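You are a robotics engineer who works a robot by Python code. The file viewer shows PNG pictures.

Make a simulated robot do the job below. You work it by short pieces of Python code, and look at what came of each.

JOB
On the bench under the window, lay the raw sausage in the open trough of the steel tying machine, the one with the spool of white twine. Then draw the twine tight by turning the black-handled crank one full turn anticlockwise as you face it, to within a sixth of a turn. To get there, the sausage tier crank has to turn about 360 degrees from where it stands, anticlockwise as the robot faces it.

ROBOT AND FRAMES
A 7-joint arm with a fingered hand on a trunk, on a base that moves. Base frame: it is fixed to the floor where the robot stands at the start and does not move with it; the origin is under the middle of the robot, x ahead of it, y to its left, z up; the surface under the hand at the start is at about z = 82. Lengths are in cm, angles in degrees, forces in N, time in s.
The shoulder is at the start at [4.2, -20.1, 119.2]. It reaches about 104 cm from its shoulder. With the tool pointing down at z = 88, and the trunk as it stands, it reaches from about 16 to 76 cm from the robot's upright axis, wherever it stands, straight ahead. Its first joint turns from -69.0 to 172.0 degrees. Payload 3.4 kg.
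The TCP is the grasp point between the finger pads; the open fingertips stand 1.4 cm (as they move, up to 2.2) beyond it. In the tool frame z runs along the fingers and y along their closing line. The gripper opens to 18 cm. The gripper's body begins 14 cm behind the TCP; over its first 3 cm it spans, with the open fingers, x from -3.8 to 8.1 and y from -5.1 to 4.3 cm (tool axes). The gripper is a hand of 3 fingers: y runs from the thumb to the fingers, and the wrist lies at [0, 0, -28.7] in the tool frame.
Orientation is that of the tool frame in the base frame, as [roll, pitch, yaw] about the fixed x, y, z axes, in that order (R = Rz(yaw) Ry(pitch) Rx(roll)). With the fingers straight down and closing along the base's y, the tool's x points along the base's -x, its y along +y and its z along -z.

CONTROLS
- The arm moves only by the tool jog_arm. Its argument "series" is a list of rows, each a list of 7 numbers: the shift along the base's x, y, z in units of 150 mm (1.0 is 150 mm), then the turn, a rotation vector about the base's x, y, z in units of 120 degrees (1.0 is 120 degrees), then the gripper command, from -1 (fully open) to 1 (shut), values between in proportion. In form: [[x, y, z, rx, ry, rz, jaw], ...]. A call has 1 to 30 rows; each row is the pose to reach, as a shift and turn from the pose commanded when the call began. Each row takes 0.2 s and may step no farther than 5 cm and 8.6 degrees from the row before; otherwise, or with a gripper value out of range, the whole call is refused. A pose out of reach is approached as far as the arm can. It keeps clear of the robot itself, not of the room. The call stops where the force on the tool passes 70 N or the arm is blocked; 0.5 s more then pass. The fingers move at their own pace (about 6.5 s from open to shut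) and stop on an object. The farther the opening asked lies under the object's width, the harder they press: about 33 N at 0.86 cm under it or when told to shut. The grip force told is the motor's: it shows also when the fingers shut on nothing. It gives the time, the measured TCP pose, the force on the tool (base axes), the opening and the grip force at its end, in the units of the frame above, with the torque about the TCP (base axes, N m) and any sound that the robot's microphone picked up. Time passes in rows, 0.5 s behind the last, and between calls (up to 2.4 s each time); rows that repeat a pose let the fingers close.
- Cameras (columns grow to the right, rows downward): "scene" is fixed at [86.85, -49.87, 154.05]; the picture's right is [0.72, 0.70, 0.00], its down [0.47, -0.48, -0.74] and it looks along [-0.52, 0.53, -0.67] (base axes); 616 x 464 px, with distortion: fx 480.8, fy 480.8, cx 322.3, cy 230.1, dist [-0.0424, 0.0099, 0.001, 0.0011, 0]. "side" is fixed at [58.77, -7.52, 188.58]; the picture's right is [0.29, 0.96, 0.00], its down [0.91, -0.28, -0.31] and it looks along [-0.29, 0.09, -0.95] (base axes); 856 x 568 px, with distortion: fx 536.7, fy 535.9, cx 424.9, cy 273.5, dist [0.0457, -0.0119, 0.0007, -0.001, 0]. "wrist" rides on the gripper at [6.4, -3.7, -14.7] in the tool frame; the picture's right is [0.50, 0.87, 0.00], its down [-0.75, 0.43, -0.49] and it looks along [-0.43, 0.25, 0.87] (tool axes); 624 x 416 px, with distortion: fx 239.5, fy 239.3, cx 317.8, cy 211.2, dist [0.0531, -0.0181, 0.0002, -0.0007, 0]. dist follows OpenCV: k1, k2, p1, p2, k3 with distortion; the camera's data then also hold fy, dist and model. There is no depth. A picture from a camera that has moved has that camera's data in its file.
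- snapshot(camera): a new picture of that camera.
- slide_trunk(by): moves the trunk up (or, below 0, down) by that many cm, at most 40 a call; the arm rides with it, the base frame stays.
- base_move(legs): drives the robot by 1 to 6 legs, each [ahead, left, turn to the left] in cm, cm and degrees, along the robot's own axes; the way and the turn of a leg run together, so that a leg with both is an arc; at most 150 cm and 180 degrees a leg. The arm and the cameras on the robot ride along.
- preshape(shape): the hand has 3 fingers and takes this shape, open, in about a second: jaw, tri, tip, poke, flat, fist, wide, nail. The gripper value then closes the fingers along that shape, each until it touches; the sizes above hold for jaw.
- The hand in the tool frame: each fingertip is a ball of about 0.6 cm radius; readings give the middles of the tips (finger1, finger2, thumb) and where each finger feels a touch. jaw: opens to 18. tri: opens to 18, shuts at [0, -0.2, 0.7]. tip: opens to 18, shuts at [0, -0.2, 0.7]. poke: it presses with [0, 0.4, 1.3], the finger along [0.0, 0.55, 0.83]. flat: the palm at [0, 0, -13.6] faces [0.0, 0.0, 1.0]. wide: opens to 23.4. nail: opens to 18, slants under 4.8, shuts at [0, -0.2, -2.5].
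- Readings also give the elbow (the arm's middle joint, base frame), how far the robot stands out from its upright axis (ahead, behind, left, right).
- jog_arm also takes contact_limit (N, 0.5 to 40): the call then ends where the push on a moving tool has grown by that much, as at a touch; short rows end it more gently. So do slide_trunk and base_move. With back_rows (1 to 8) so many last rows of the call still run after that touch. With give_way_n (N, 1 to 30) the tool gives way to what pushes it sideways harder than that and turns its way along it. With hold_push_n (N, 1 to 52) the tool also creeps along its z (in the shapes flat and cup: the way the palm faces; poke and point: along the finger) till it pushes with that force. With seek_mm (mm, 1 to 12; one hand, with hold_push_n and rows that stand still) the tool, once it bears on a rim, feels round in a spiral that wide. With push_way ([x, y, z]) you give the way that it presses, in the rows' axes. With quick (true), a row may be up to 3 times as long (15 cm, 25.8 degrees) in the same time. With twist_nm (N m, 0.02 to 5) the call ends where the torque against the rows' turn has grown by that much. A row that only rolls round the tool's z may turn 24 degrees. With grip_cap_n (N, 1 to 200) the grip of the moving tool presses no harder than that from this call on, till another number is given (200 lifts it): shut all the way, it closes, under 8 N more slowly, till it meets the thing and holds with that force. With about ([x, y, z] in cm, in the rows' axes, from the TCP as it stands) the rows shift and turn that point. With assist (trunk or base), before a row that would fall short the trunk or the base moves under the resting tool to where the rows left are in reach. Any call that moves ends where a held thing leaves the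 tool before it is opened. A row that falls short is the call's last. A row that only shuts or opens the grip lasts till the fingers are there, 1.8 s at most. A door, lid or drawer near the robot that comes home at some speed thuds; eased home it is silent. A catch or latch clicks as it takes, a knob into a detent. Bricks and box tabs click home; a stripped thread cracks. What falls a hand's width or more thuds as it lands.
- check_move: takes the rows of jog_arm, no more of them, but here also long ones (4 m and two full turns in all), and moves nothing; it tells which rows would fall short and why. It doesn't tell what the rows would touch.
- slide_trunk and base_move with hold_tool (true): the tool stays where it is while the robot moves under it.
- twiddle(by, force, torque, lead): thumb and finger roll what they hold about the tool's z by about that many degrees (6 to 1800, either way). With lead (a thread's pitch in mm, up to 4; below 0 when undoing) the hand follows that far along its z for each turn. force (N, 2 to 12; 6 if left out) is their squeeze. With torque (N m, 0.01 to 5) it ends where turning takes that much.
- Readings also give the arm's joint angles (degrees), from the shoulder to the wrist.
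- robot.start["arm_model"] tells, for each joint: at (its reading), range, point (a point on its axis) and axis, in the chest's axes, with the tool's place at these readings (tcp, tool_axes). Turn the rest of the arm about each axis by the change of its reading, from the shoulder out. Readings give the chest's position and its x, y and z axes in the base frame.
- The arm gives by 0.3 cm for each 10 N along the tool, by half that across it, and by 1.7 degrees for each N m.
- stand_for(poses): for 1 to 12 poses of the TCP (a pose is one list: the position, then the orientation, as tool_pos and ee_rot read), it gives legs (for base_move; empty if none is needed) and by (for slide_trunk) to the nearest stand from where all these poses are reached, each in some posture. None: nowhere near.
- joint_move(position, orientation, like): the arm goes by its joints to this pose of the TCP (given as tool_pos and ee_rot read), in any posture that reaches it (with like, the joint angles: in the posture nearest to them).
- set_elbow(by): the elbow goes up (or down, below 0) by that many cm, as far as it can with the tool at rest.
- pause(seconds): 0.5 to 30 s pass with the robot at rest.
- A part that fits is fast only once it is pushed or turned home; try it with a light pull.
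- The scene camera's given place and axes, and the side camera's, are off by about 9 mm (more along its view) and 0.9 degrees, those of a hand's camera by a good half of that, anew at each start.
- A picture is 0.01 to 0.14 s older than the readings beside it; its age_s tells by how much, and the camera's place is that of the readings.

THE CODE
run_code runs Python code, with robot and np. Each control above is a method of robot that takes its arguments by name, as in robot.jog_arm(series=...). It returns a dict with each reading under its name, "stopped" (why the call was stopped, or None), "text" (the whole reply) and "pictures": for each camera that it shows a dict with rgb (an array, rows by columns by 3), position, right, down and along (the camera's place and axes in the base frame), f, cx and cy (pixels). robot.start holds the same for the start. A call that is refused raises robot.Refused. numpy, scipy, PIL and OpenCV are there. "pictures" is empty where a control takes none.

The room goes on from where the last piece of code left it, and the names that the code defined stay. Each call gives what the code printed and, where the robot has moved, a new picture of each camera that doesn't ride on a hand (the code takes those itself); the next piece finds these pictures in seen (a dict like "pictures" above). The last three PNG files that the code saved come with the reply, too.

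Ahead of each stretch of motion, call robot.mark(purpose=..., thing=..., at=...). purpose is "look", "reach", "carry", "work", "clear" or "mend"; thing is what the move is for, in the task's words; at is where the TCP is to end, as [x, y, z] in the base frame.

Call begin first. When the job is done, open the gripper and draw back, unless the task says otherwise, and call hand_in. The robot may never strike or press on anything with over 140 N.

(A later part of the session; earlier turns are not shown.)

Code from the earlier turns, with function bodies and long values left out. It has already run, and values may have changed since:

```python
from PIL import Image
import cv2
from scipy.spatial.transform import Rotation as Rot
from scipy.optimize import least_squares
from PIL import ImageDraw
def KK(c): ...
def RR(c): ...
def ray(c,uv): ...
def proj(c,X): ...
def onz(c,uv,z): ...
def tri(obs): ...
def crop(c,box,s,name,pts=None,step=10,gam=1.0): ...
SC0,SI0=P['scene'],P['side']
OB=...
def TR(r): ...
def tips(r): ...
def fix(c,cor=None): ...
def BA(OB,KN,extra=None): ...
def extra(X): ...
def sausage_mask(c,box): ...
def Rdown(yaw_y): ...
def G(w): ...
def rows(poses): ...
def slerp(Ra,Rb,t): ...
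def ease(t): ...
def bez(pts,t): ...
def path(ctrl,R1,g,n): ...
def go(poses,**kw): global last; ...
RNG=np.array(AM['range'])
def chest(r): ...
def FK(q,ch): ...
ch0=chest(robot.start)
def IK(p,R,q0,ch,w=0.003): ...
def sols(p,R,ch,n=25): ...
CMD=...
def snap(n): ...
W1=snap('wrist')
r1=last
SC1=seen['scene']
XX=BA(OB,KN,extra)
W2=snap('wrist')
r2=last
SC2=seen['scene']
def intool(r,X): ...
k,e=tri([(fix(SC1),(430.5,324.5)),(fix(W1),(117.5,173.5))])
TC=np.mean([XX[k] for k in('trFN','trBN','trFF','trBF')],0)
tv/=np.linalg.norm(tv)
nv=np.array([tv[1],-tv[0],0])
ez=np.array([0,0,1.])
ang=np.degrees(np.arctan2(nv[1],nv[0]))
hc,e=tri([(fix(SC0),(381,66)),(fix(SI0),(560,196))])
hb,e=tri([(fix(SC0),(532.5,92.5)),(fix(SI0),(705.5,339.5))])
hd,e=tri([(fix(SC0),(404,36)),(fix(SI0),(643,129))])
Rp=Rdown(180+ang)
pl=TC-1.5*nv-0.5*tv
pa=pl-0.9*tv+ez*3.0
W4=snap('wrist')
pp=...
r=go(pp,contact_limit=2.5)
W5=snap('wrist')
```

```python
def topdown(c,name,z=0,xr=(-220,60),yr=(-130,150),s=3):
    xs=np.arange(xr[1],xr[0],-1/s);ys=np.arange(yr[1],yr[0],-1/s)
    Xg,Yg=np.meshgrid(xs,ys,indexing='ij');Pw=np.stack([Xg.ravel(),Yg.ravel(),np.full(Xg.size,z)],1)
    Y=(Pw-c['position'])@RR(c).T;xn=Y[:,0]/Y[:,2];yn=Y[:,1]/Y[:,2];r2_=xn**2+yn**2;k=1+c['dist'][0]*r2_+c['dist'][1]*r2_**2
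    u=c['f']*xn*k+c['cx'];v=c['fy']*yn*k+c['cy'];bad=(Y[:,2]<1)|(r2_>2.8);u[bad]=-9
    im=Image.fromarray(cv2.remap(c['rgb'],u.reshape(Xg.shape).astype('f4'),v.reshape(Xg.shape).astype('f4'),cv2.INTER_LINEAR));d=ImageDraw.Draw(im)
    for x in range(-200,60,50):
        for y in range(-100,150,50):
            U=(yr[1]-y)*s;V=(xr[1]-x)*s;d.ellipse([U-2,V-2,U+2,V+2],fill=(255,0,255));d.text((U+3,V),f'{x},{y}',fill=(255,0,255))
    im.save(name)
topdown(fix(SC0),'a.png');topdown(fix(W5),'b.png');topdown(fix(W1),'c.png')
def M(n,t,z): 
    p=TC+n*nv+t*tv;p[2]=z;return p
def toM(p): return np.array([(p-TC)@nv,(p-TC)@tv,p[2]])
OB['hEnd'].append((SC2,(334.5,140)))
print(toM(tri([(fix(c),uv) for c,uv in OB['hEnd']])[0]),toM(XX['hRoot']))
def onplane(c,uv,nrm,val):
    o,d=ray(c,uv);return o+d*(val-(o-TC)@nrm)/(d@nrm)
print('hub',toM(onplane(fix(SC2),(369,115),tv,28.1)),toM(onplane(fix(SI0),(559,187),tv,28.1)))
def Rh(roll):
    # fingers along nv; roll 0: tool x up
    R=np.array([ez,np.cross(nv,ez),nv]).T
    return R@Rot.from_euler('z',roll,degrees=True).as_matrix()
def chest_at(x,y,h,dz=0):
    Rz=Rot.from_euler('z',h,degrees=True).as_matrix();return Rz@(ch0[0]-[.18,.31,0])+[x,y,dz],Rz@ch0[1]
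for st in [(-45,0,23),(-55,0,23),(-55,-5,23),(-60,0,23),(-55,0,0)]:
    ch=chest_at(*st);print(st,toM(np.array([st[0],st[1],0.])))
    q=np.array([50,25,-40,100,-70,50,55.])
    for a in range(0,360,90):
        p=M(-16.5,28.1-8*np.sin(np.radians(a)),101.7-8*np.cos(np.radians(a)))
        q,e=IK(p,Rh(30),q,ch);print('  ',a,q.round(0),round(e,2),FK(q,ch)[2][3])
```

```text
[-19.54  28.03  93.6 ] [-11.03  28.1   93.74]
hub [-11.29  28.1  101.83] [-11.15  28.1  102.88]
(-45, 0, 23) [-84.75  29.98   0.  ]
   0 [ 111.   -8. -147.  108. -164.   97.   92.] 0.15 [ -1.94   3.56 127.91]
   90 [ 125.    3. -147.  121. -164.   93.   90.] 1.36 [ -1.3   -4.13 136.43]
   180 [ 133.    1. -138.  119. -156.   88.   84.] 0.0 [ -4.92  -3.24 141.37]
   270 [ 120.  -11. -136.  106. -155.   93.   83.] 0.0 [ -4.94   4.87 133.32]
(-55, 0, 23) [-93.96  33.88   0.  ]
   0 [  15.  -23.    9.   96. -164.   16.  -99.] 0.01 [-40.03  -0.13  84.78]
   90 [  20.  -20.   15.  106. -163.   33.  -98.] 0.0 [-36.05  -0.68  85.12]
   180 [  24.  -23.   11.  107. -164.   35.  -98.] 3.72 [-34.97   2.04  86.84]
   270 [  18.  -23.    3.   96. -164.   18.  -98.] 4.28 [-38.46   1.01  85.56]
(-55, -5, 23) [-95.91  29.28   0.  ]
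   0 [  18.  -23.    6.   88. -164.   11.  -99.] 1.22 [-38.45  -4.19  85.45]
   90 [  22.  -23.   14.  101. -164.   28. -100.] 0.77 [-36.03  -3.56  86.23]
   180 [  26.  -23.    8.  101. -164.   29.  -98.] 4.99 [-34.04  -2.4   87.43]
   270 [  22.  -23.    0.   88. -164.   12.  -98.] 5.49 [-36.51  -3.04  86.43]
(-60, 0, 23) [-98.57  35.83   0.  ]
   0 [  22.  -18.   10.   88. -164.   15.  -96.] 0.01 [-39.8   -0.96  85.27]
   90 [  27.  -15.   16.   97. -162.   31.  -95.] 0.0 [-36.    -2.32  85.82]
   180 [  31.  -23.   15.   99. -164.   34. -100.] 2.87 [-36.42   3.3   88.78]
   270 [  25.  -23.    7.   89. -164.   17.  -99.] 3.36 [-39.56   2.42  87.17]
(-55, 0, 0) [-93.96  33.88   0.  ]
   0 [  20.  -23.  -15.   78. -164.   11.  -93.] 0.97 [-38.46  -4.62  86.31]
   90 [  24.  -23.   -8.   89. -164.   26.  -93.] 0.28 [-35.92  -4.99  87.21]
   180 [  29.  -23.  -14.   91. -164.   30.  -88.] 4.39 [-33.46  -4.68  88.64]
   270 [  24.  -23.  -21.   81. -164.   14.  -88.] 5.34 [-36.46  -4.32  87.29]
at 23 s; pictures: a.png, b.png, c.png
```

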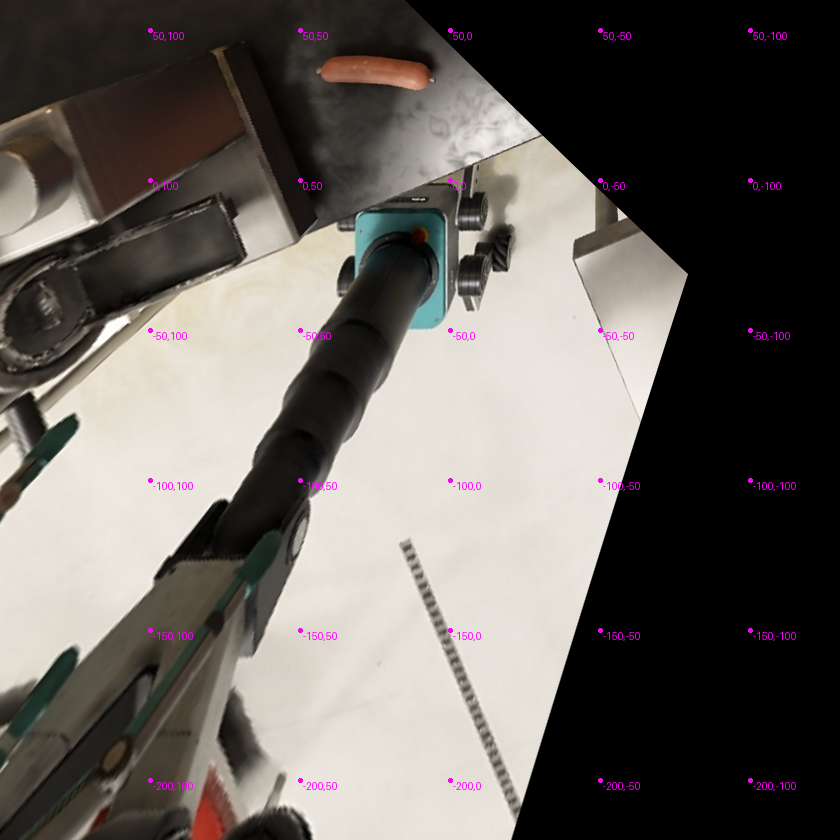

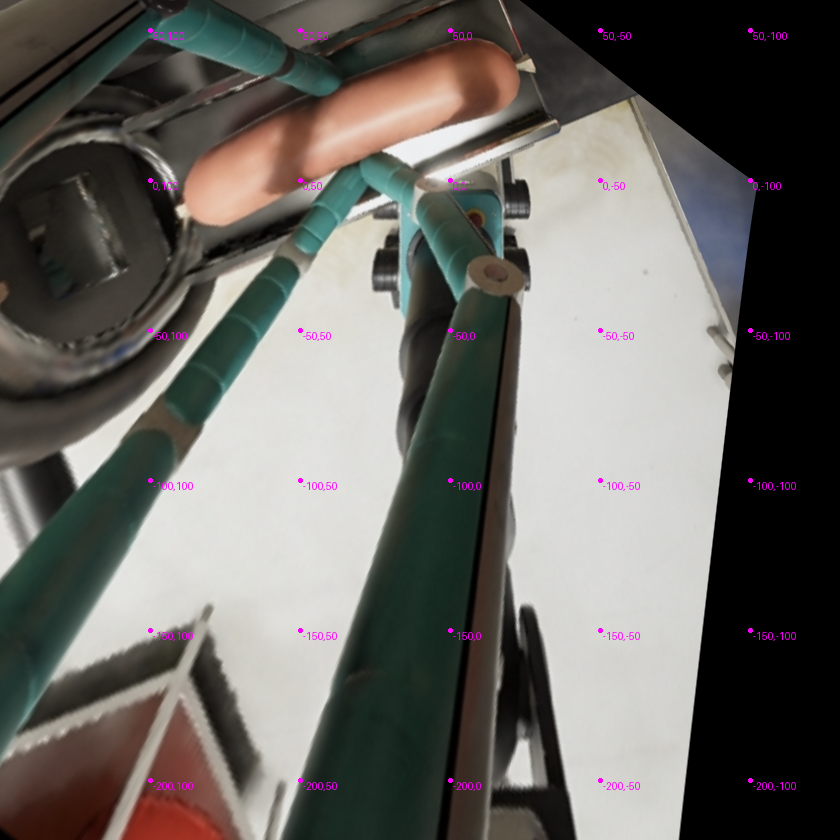

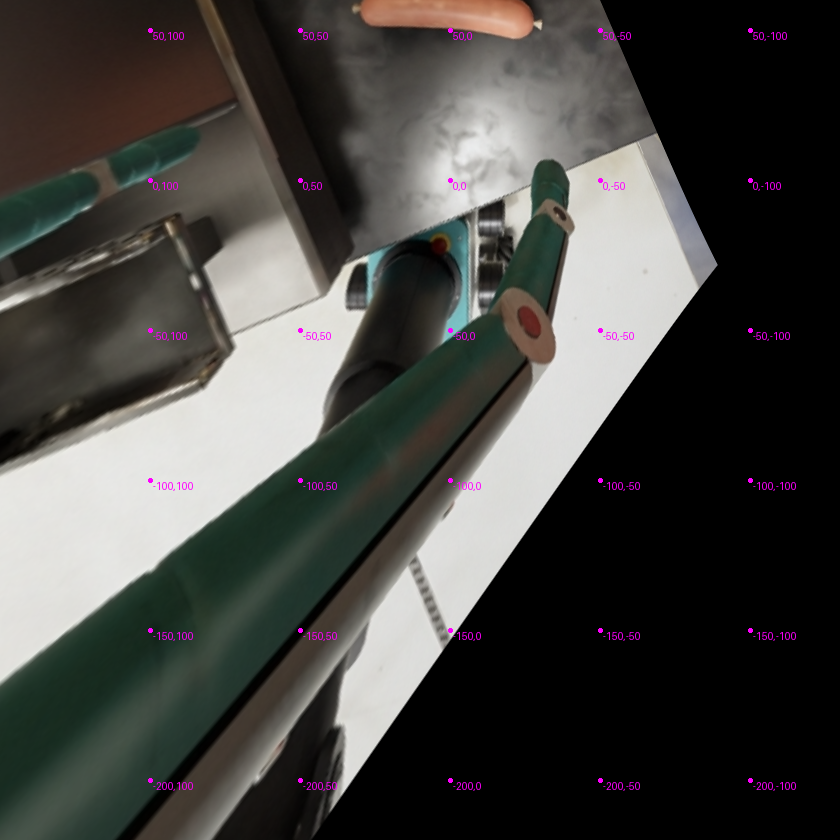

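```python
def IKe(p,R,q0,ch,q2):
    def res(q):
        a,b,_=FK(q,ch); return np.r_[a-p,np.degrees(Rot.from_matrix(b@R.T).as_rotvec())*.5,.05*(q[1]-q2),.001*(q-q0)]
    s=least_squares(res,np.clip(q0,RNG[:,0]+.5,RNG[:,1]-.5),bounds=(RNG[:,0],RNG[:,1]),max_nfev=60); return s.x,np.linalg.norm(s.fun[:6])
for st in [(-55,0,23),(-60,3,23),(-62,8,23),(-66,3,23)]:
    ch=chest_at(*st);print(st,toM(np.array([st[0],st[1],0.])))
    q=np.array([60,22,-70,100,-150,50,55.])
    for p in [M(-34,28,100)]+[M(-16.5,28.1-8*np.sin(np.radians(a)),101.7-8*np.cos(np.radians(a))) for a in range(0,360,90)]:
        q,e=IKe(p,Rh(90),q,ch,20);print('  ',q.round(0),round(e,2),FK(q,ch)[2][3])
eul=lambda R:list(map(float,Rot.from_matrix(R).as_euler('xyz',degrees=True)))
print(robot.stand_for(poses=[list(map(float,M(-16.5,28.1-8*np.sin(np.radians(a)),101.7-8*np.cos(np.radians(a)))))+eul(Rh(90)) for a in range(0,360,45)]+[list(map(float,M(-30,28,96)))+eul(Rh(90))])['text'])
```

```text
(-55, 0, 23) [-93.96  33.88   0.  ]
   [ 118.    0. -141.  130. -164.  109.  149.] 0.18 [-10.78  -1.41 132.77]
   [ 111.   -2. -147.   96. -164.   82.  147.] 2.46 [-10.17   0.51 128.1 ]
   [ 124.    9. -147.  107. -164.   78.  144.] 3.55 [ -9.8   -7.42 135.74]
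   [ 128.    9. -139.  107. -164.   76.  137.] 0.16 [-11.16  -7.96 138.53]
   [ 116.   -1. -137.   97. -164.   82.  137.] 0.18 [-10.83  -0.07 131.16]
(-60, 3, 23) [-97.39  38.59   0.  ]
   [  -3.  -19.    5.  127. -164.   32.  -32.] 0.61 [-54.11  -3.46  82.62]
   [  20.  -12.    7.   91. -164.   17.  -29.] 0.43 [-38.96  -2.    83.83]
   [  25.   -1.    9.  100. -164.   32.  -18.] 0.44 [-33.38  -7.41  84.29]
   [  30.  -23.   17.  103. -164.   37.  -41.] 2.13 [-36.75   6.06  88.48]
   [  23.  -23.    9.   93. -164.   20.  -39.] 2.66 [-40.48   4.94  86.65]
(-62, 8, 23) [-97.29  43.98   0.  ]
   [  -1.   -6.    8.  129. -164.   35.  -19.] 0.45 [-51.98  -5.83  80.82]
   [  20.   -2.    6.   93. -164.   19.  -19.] 0.32 [-38.31  -2.76  83.11]
   [  25.   13.    4.  101. -164.   32.   -3.] 0.15 [-31.99 -10.88  85.29]
   [  31.  -15.   17.  105. -164.   42.  -33.] 1.16 [-35.76   6.95  87.34]
   [  24.  -23.   13.   97. -164.   26.  -40.] 1.08 [-42.12   9.84  86.68]
(-66, 3, 23) [-102.92   40.93    0.  ]
   [   7.  -14.    8.  120. -164.   33.  -28.] 0.59 [-53.49  -4.08  82.  ]
   [  28.   -6.    7.   80. -164.   14.  -24.] 0.35 [-38.75  -3.34  85.62]
   [  32.    6.    5.   89. -164.   28.  -12.] 0.29 [-33.61  -9.76  86.95]
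   [  39.  -23.   23.   92. -164.   34.  -45.] 1.18 [-38.6    7.4   91.38]
   [  32.  -23.   14.   83. -164.   19.  -42.] 1.49 [-41.91   6.56  89.16]
legs: [[0.0, -7.5, 0.0]]
by: 0.0
at 23 s; pictures: scene, side
```

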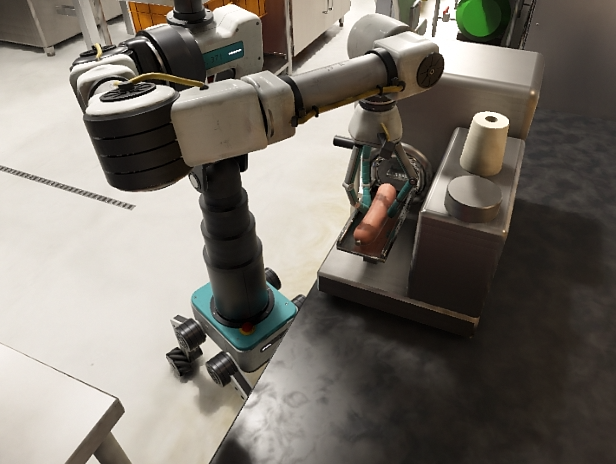

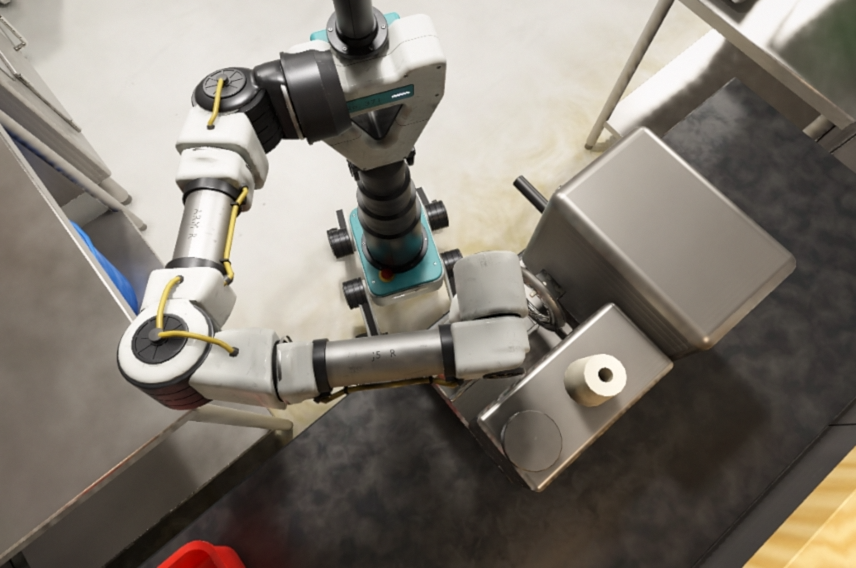

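```python
for st in [(-50,-5,23),(-55,0,23),(-60,3,23),(-55,5,10),(-52,5,0)]:
    ch=chest_at(*st);print(st,toM(np.array([st[0],st[1],0.])))
    q=np.array([40,22,-50,100,0,-50,-20.])
    for p in [M(-30,28,100)]+[M(-16.5,28.1-8*np.sin(np.radians(a)),101.7-8*np.cos(np.radians(a))) for a in range(0,360,90)]:
        q,e=IKe(p,Rh(90),q,ch,20);print('  ',q.round(0),round(e,2),FK(q,ch)[2][3])
```

```text
(-50, -5, 23) [-91.31  27.33   0.  ]
   [  31.   20.  -68.  116.  -52.  -76. -106.] 0.0 [-17.76 -24.8   86.65]
   [ 45.  20. -74.  90. -47. -65. -86.] 0.0 [-11.36 -21.92  91.59]
   [  33.   20.  -48.  104.  -42.  -54. -111.] 0.0 [-16.13 -24.71  87.73]
   [  56.   20.  -70.  105.  -30.  -75. -103.] 0.0 [ -6.72 -20.01  97.14]
   [ 72.  14. -99.  93. -24. -83. -77.] 0.03 [ -3.64 -14.17 104.26]
(-55, 0, 23) [-93.96  33.88   0.  ]
   [  19.   20.  -49.  118.  -51.  -60. -114.] 0.0 [-28.33 -22.72  84.08]
   [ 34.  20. -54.  90. -52. -49. -94.] 0.0 [-20.68 -19.27  88.02]
   [  28.   20.  -36.  103.  -38.  -44. -118.] 0.0 [-22.78 -20.9   86.74]
   [  45.   20.  -52.  105.  -31.  -62. -115.] 0.0 [-15.36 -17.06  92.59]
   [ 58.  20. -80.  93. -34. -71. -89.] 0.0 [-11.35 -14.67  97.72]
(-60, 3, 23) [-97.39  38.59   0.  ]
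   [  17.   20.  -39.  116.  -46.  -51. -118.] 0.0 [-34.18 -20.5   83.85]
   [ 33.  20. -45.  85. -53. -40. -95.] 0.0 [-25.92 -16.68  87.87]
   [  29.   20.  -30.   97.  -33.  -37. -122.] 0.0 [-27.05 -17.9   87.22]
   [  43.   20.  -44.  101.  -28.  -54. -120.] 0.0 [-21.05 -14.68  91.89]
   [ 49.  20. -64.  90. -38. -58. -96.] 0.0 [-19.02 -13.11  94.1 ]
(-55, 5, 10) [-92.01  38.48   0.  ]
   [  25.   20.  -58.  117.  -47.  -55. -113.] 0.0 [-31.26 -22.37  85.11]
   [ 47.  20. -74.  87. -48. -50. -83.] 0.0 [-20.14 -19.97  92.55]
   [  37.   20.  -50.   98.  -35.  -41. -112.] 0.0 [-24.08 -21.34  89.32]
   [  57.   20.  -69.  102.  -26.  -60. -104.] 0.0 [-15.84 -19.31  97.65]
   [ 72.  15. -99.  93. -28. -70. -77.] 0.03 [-11.92 -14.88 104.21]
(-52, 5, 0) [-89.25  37.31   0.  ]
   [  41.   20.  -80.  115.  -45.  -64. -101.] 0.0 [-25.29 -25.65  89.71]
   [ 62.  13. -97.  86. -42. -58. -72.] 0.03 [-15.93 -21.01  98.42]
   [ 52.  20. -74.  97. -36. -47. -94.] 0.0 [-19.61 -25.73  95.14]
   [ 81.  15. -99. 102. -20. -66. -80.] 0.03 [-11.13 -22.27 109.89]
   [ 69.   4. -99.  90. -29. -68. -80.] 0.08 [-13.17 -14.97 102.52]
at 23 s; pictures: none, as the robot has not moved
```

```python
p0=CMD[0].copy();R0=CMD[1].copy();pc=p0+ez*8-nv*9
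robot.mark(purpose='clear',thing='raw sausage',at=list(pc))
g=G(7.5)
pp=[(p0,R0,g)]*2+path([p0+ez*7],R0,g,1)[:0]+path([p0+ez*8,pc],R0,g,9)
ck=robot.check_move(series=rows(pp));print(ck['text'])
if ck['text'].startswith('every'):
    r=go(pp);r6=r
W6=snap('wrist');Image.fromarray(W6['rgb']).resize((1248,832),Image.LANCZOS).save('w.png')
```

```text
every row is in reach
fingertips at the last pose, as now bent (base frame): [[35.0, 0.3, 107.3], [34.6, 1.1, 107.3], [38.9, 2.4, 107.3]]
clock: 26.5
tool_pos: [35.31, 1.04, 107.97]
ee_rot: [-179.9, 0.1, -67.0]
wrist_force: [-0.4, -1.1, 0.2]
ft_torque: [0.01, -0.03, -0.01]
grip_width: 7.55
gripper_force: 0.0
shape: jaw
fingertips: [[3.83, 2.25, 0.73], [-3.81, 2.22, 0.66], [0.02, -4.38, 0.6]]
joint angles: [115.4, 25.8, -85.2, 112.6, -67.1, 95.3, 65.7]
elbow: [37.82, -34.14, 132.66]
joints allow a turn about the tool's z of: [150.0, -240.0]
trunk travel left (down, up): [-29.9, 24.4]
robot x, y, heading: [0.18, 0.31, -0.0]
stands out: [47.9, 28.7, 26.2, 40.8]
chest position: [2.71, -0.36, 119.25]
chest axes: [[0.9971, 0.0002, -0.0764], [0.0, 1.0, 0.0028], [0.0764, -0.0028, 0.9971]]
at 27 s; pictures: scene, side, w.png
```

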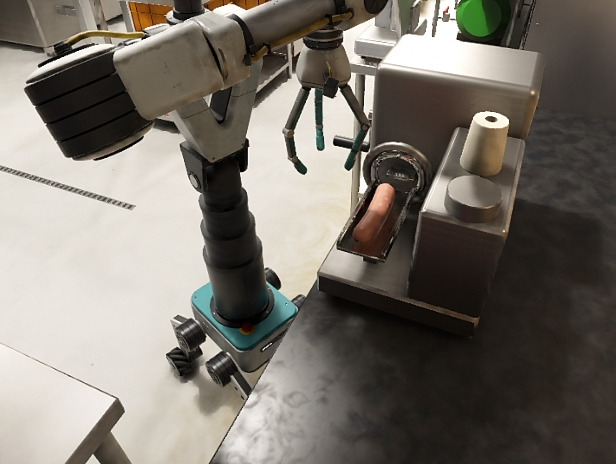

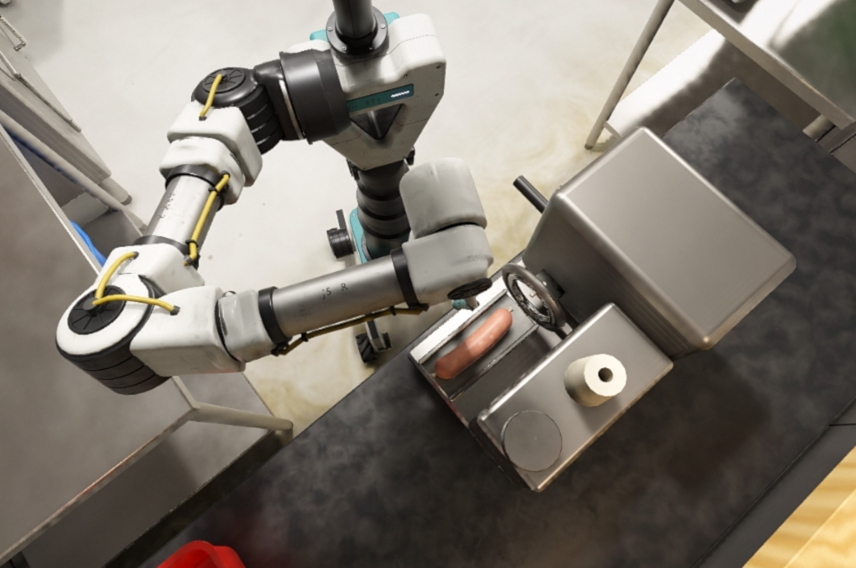

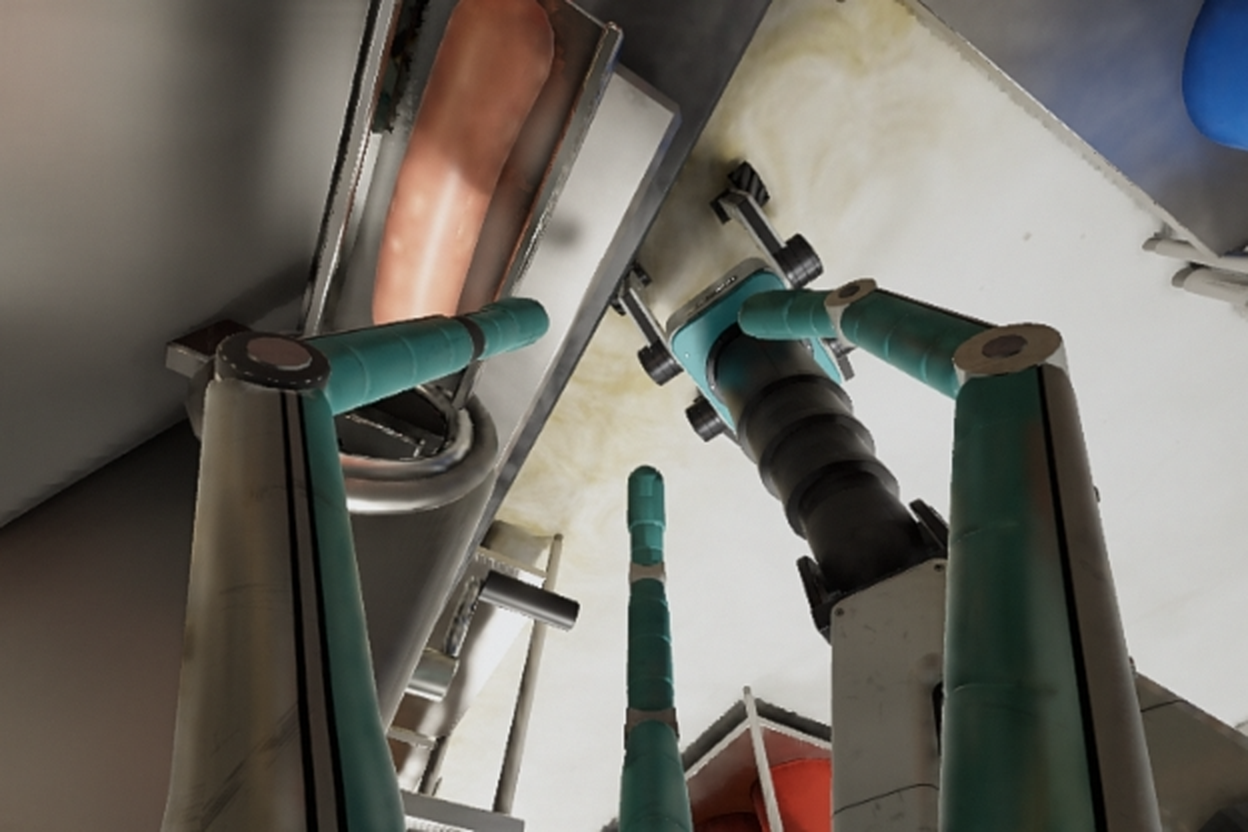

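```python
SC6=seen['scene'];SC6['n']='scene';SI6=seen['side'];SI6['n']='side'
crop(fix(W6),(190,265,305,365),10,'w.png',pts=[M(-19.54,28.05,93.65),M(-11,28.05,93.65),M(-11.2,28.1,101.8)],gam=.8)
q6=np.array(r6['joint angles']);ch=chest_at(-57,0,23)
for roll in (120,180,240):
    q1,e=IKe(M(-27,28.1,94),Rh(roll),np.array([30,22,-50,100,-40,-50,-105.+roll-90]),ch,20);print(roll,q1.round(0),e)
    for t in np.linspace(0,1,9):
        q=q6+(q1-q6)*t;p,R,pts=FK(q,ch);print('  ',round(t,2),toM(p),R[:,2],'elbow',toM(pts[3]))
    for nn in (-27,-22,-16):
        X=(np.array([M(-19.54,28.05,93.65),M(-11,28.05,93.65),M(-11.2,28.1,101.8)])-M(nn,28.1,93.7))@Rh(roll)
        print('  px',nn,(2*proj(fix(W6),np.array(r6['tool_pos'])+X@TR(r6).T)).round(0).tolist())
```

```text
120 [ 20.  20. -47. 105. -56. -51. -73.] 8.472134205113188e-05
   0.0 [-61.04  35.7  108.31] [ 0.  0. -1.] elbow [-58.25   0.39 132.55]
   0.12 [-63.64  46.57 107.28] [-0.31  0.28 -0.91] elbow [-56.11   0.82 125.62]
   0.25 [-64.45  55.54 110.56] [-0.54  0.53 -0.65] elbow [-55.41   1.23 118.37]
   0.38 [-61.56  61.17 116.1 ] [-0.6   0.75 -0.29] elbow [-56.18   1.62 111.09]
   0.5 [-54.5   62.49 120.9 ] [-0.45  0.89  0.06] elbow [-58.42   1.99 104.08]
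   0.62 [-44.55  59.18 122.06] [-0.12  0.95  0.3 ] elbow [-62.05   2.34  97.63]
   0.75 [-34.46  51.6  117.7 ] [0.29 0.88 0.37] elbow [-66.92   2.67  92.03]
   0.88 [-27.62  40.74 107.74] [0.67 0.7  0.25] elbow [-72.85   2.99  87.51]
   1.0 [-27.   28.1  94. ] [0.92 0.39 0.  ] elbow [-79.61   3.29  84.26]
  px -27 [[637.0, 319.0], [636.0, 278.0], [505.0, 282.0]]
  px -22 [[639.0, 359.0], [637.0, 300.0], [484.0, 304.0]]
  px -16 [[642.0, 439.0], [638.0, 337.0], [447.0, 342.0]]
180 [ 20.  20. -47. 105. -56. -51. -13.] 8.465022652016125e-05
   0.0 [-61.04  35.7  108.31] [ 0.  0. -1.] elbow [-58.25   0.39 132.55]
   0.12 [-63.64  46.57 107.28] [-0.31  0.28 -0.91] elbow [-56.11   0.82 125.62]
   0.25 [-64.46  55.54 110.56] [-0.54  0.53 -0.65] elbow [-55.41   1.23 118.37]
   0.38 [-61.57  61.17 116.1 ] [-0.6   0.75 -0.29] elbow [-56.18   1.62 111.09]
   0.5 [-54.5   62.49 120.9 ] [-0.45  0.89  0.06] elbow [-58.42   1.99 104.08]
   0.62 [-44.55  59.18 122.06] [-0.12  0.95  0.3 ] elbow [-62.05   2.34  97.64]
   0.75 [-34.46  51.6  117.7 ] [0.29 0.88 0.37] elbow [-66.92   2.67  92.03]
   0.88 [-27.62  40.74 107.74] [0.67 0.7  0.25] elbow [-72.85   2.99  87.51]
   1.0 [-27.   28.1  94. ] [0.92 0.39 0.  ] elbow [-79.6    3.29  84.26]
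  px -27 [[636.0, 319.0], [635.0, 278.0], [579.0, 383.0]]
  px -22 [[637.0, 358.0], [635.0, 299.0], [571.0, 417.0]]
  px -16 [[640.0, 439.0], [636.0, 336.0], [558.0, 475.0]]
240 [ 20.  20. -47. 105. -56. -51.  47.] 8.461560659054e-05
   0.0 [-61.04  35.7  108.31] [ 0.  0. -1.] elbow [-58.25   0.39 132.55]
   0.12 [-63.64  46.57 107.28] [-0.31  0.28 -0.91] elbow [-56.11   0.82 125.62]
   0.25 [-64.46  55.54 110.56] [-0.54  0.53 -0.65] elbow [-55.41   1.23 118.37]
   0.38 [-61.57  61.16 116.1 ] [-0.6   0.75 -0.29] elbow [-56.18   1.62 111.09]
   0.5 [-54.51  62.49 120.91] [-0.45  0.89  0.06] elbow [-58.42   1.99 104.08]
   0.62 [-44.55  59.18 122.06] [-0.12  0.95  0.3 ] elbow [-62.05   2.34  97.63]
   0.75 [-34.46  51.6  117.71] [0.29 0.88 0.37] elbow [-66.92   2.67  92.03]
   0.88 [-27.62  40.74 107.74] [0.67 0.7  0.25] elbow [-72.85   2.99  87.51]
   1.0 [-27.   28.1  94. ] [ 0.92  0.39 -0.  ] elbow [-79.61   3.29  84.26]
  px -27 [[635.0, 320.0], [634.0, 279.0], [694.0, 381.0]]
  px -22 [[636.0, 360.0], [634.0, 300.0], [704.0, 415.0]]
  px -16 [[638.0, 441.0], [635.0, 337.0], [720.0, 472.0]]
at 27 s; pictures: w.png
```

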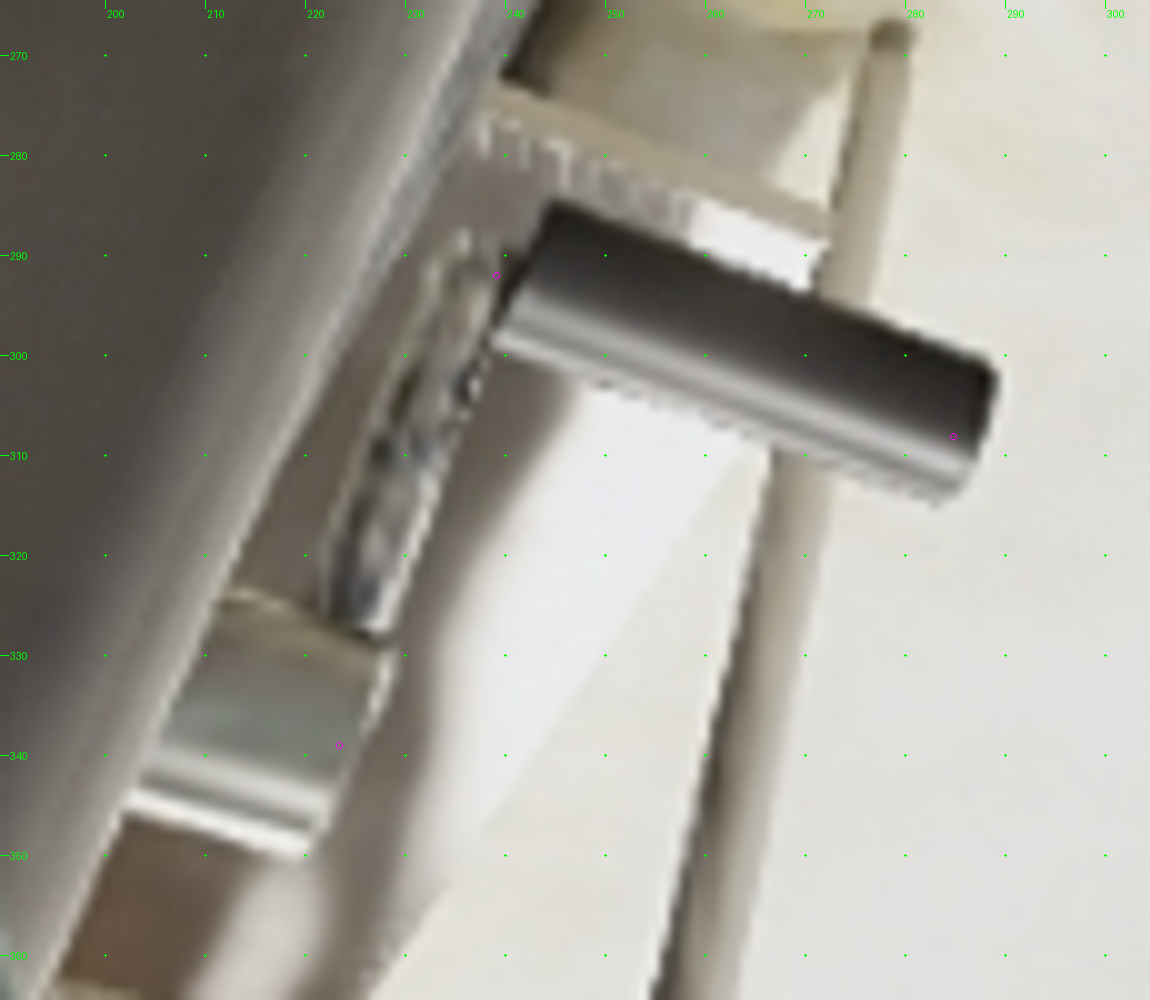

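```python
robot.mark(purpose='reach',thing='black-handled crank',at=list(map(float,M(-16,28.05,93.65))))
r=robot.base_move(legs=[[-56.5,11.2,23]]);print(r['text']);r7=r
W7=snap('wrist');Image.fromarray(W7['rgb']).resize((1248,832),Image.LANCZOS).save('w.png')
```

```text
clock: 29.7
tool_pos: [-25.8, 14.29, 108.0]
ee_rot: [180.0, -0.1, -43.6]
wrist_force: [0.4, 0.2, 0.2]
ft_torque: [-0.02, 0.0, -0.01]
grip_width: 7.55
gripper_force: 0.1
shape: jaw
fingertips: [[3.83, 2.25, 0.73], [-3.81, 2.22, 0.66], [0.02, -4.38, 0.6]]
joint angles: [115.4, 26.1, -85.3, 112.7, -67.1, 95.4, 65.5]
elbow: [-9.88, -17.01, 132.47]
trunk travel left (down, up): [-29.9, 24.4]
robot x, y, heading: [-57.65, -0.48, 23.6]
stands out: [47.8, 28.5, 26.0, 40.9]
chest position: [-55.32, 0.07, 119.22]
chest axes: [[0.9141, 0.3984, -0.0755], [-0.3994, 0.9168, 0.0021], [0.07, 0.0282, 0.9971]]
at 30 s; pictures: scene, side, w.png
```

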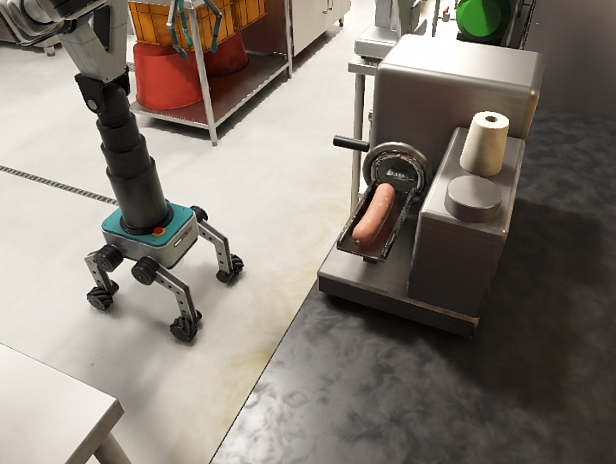

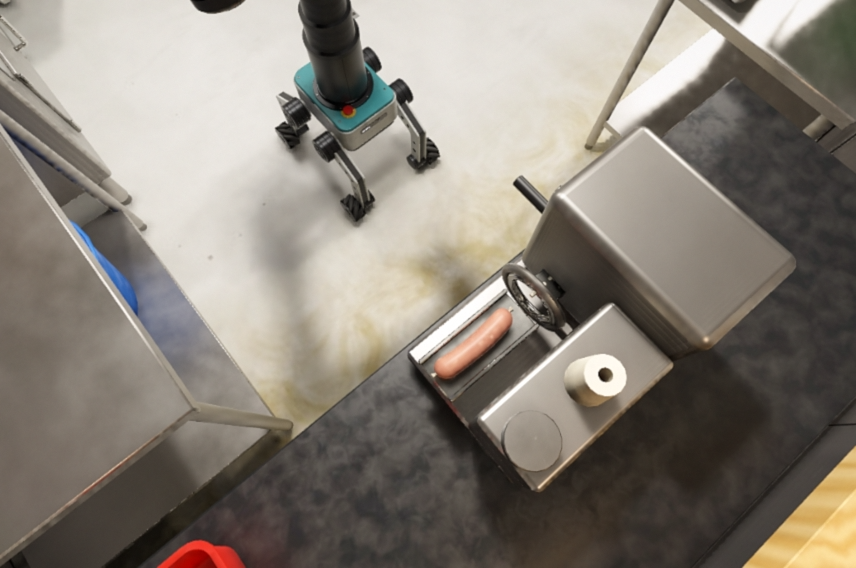

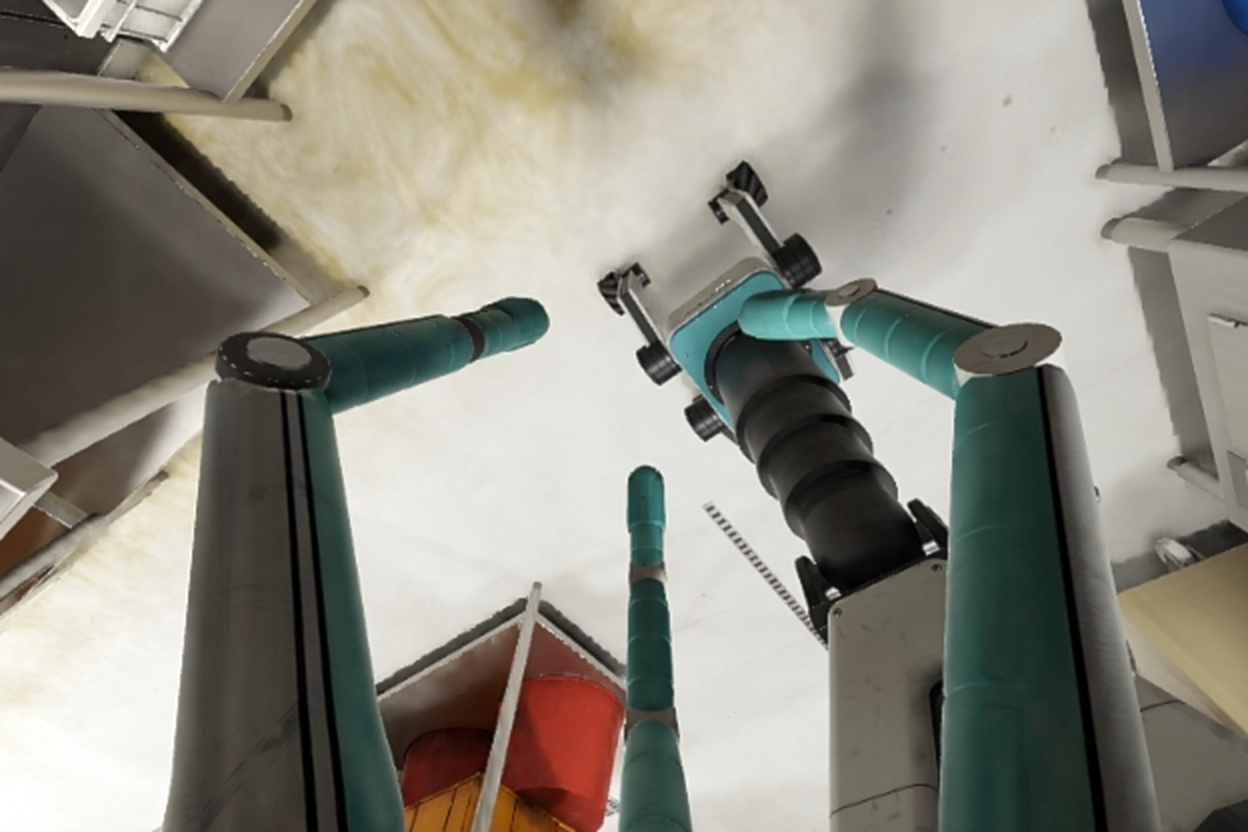

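```python
ch7=chest(r7);Rc=Rh(240);ppre=M(-27,28.05,93.7)
q1,e=IKe(ppre,Rc,np.array([20,20,-47,105,-56,-51,47.]),ch7,22);print(q1,e,eul(Rc))
try:
    r=robot.joint_move(position=list(map(float,ppre)),orientation=eul(Rc),like=list(map(float,q1)));last=r8=r
    print(r['text']);CMD=[ppre.copy(),Rc]
except robot.Refused as ex: print('refused',ex)
W8=snap('wrist');Image.fromarray(W8['rgb']).resize((1248,832),Image.LANCZOS).save('w.png')
```

```text
[ 21.87  22.   -48.92 103.73 -55.62 -51.92  49.68] 2.3100284360423347e-05 [90.0, 30.000000000000018, 112.9590974002216]
clock: 34.3
tool_pos: [9.04, 20.81, 93.79]
ee_rot: [90.2, 29.8, 113.0]
wrist_force: [0.0, 0.0, -0.8]
ft_torque: [0.03, -0.01, 0.0]
grip_width: 7.55
gripper_force: 0.0
shape: jaw
fingertips: [[3.83, 2.25, 0.73], [-3.81, 2.22, 0.66], [0.02, -4.38, 0.6]]
joint angles: [62.4, 36.3, -101.4, 106.5, -38.5, -80.3, 79.8]
elbow: [-12.49, -25.12, 101.41]
trunk travel left (down, up): [-29.9, 24.4]
robot x, y, heading: [-57.67, -0.97, 23.5]
stands out: [71.3, 28.6, 26.0, 48.0]
chest position: [-55.25, -0.08, 119.3]
chest axes: [[0.9141, 0.3982, -0.0763], [-0.3991, 0.9169, 0.0035], [0.0713, 0.0272, 0.9971]]
at 34 s; pictures: scene, side, w.png
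```

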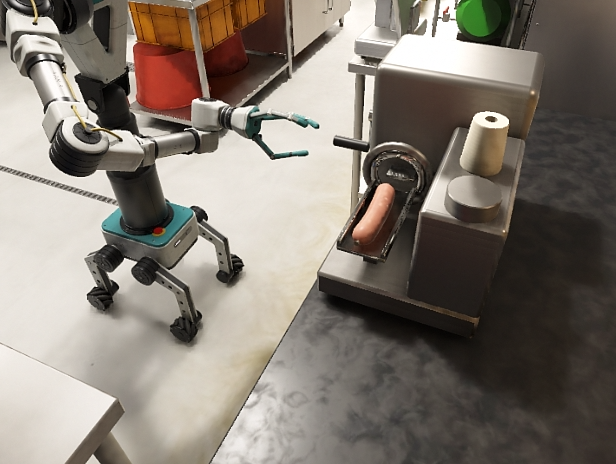

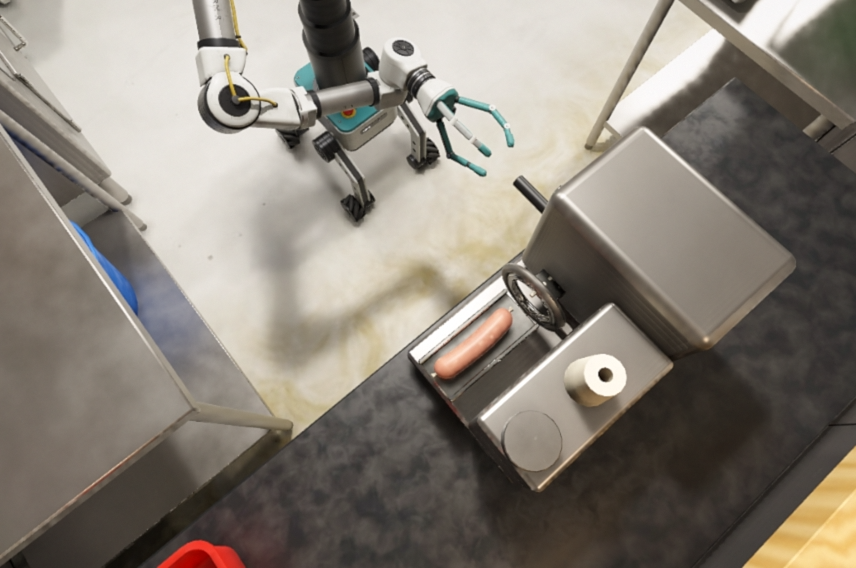

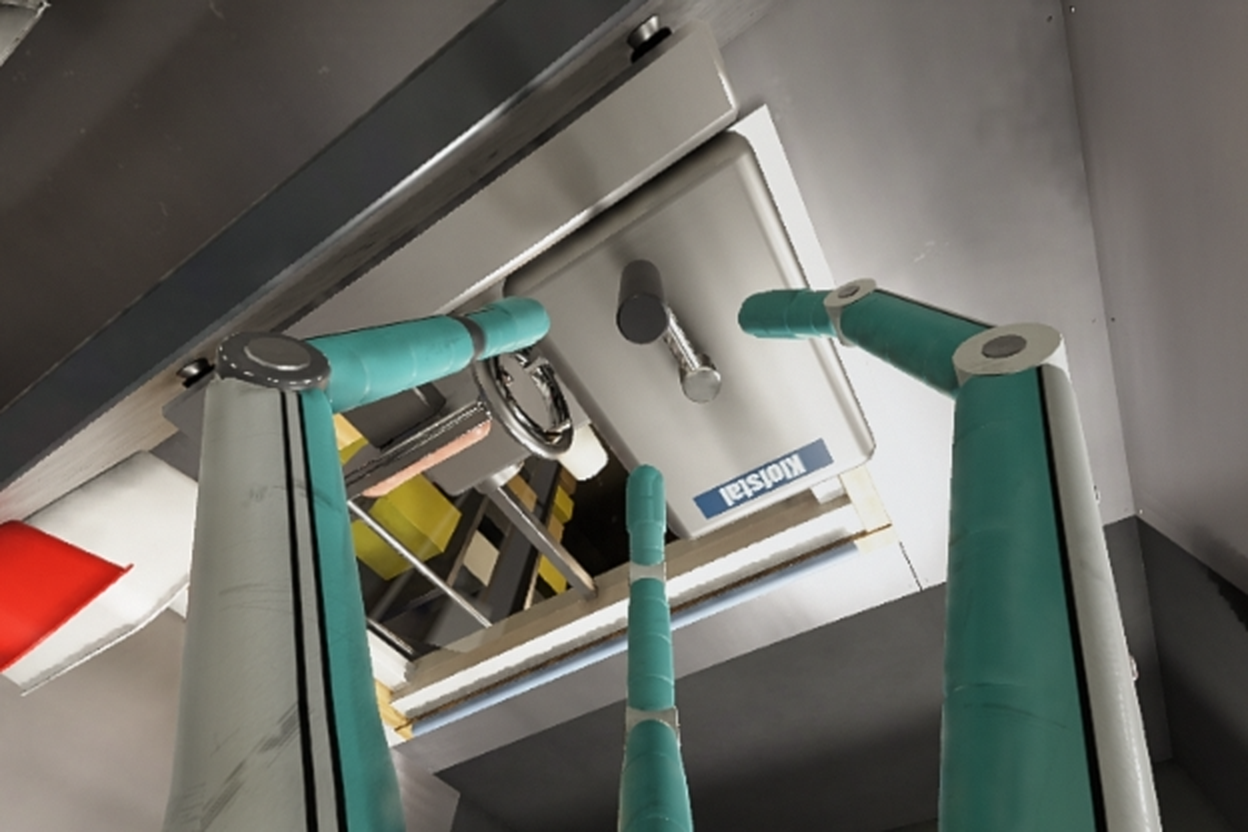

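```python
SC8=seen['scene'];SC8['n']='scene';SI8=seen['side'];SI8['n']='side';T8=tips(r8)
PP=[M(-19.6,28.05,93.65),M(-11.3,28.05,93.65),M(-11.3,28.1,101.8)]
crop(fix(W8),(295,120,375,210),12,'w.png',pts=PP,gam=.7)
crop(fix(SC8),(280,100,380,170),12,'sc.png',pts=np.r_[PP,T8])
crop(fix(SI8),(465,125,570,220),10,'si.png',pts=np.r_[PP,T8])
```

```text
at 34 s; pictures: w.png, sc.png, si.png
```

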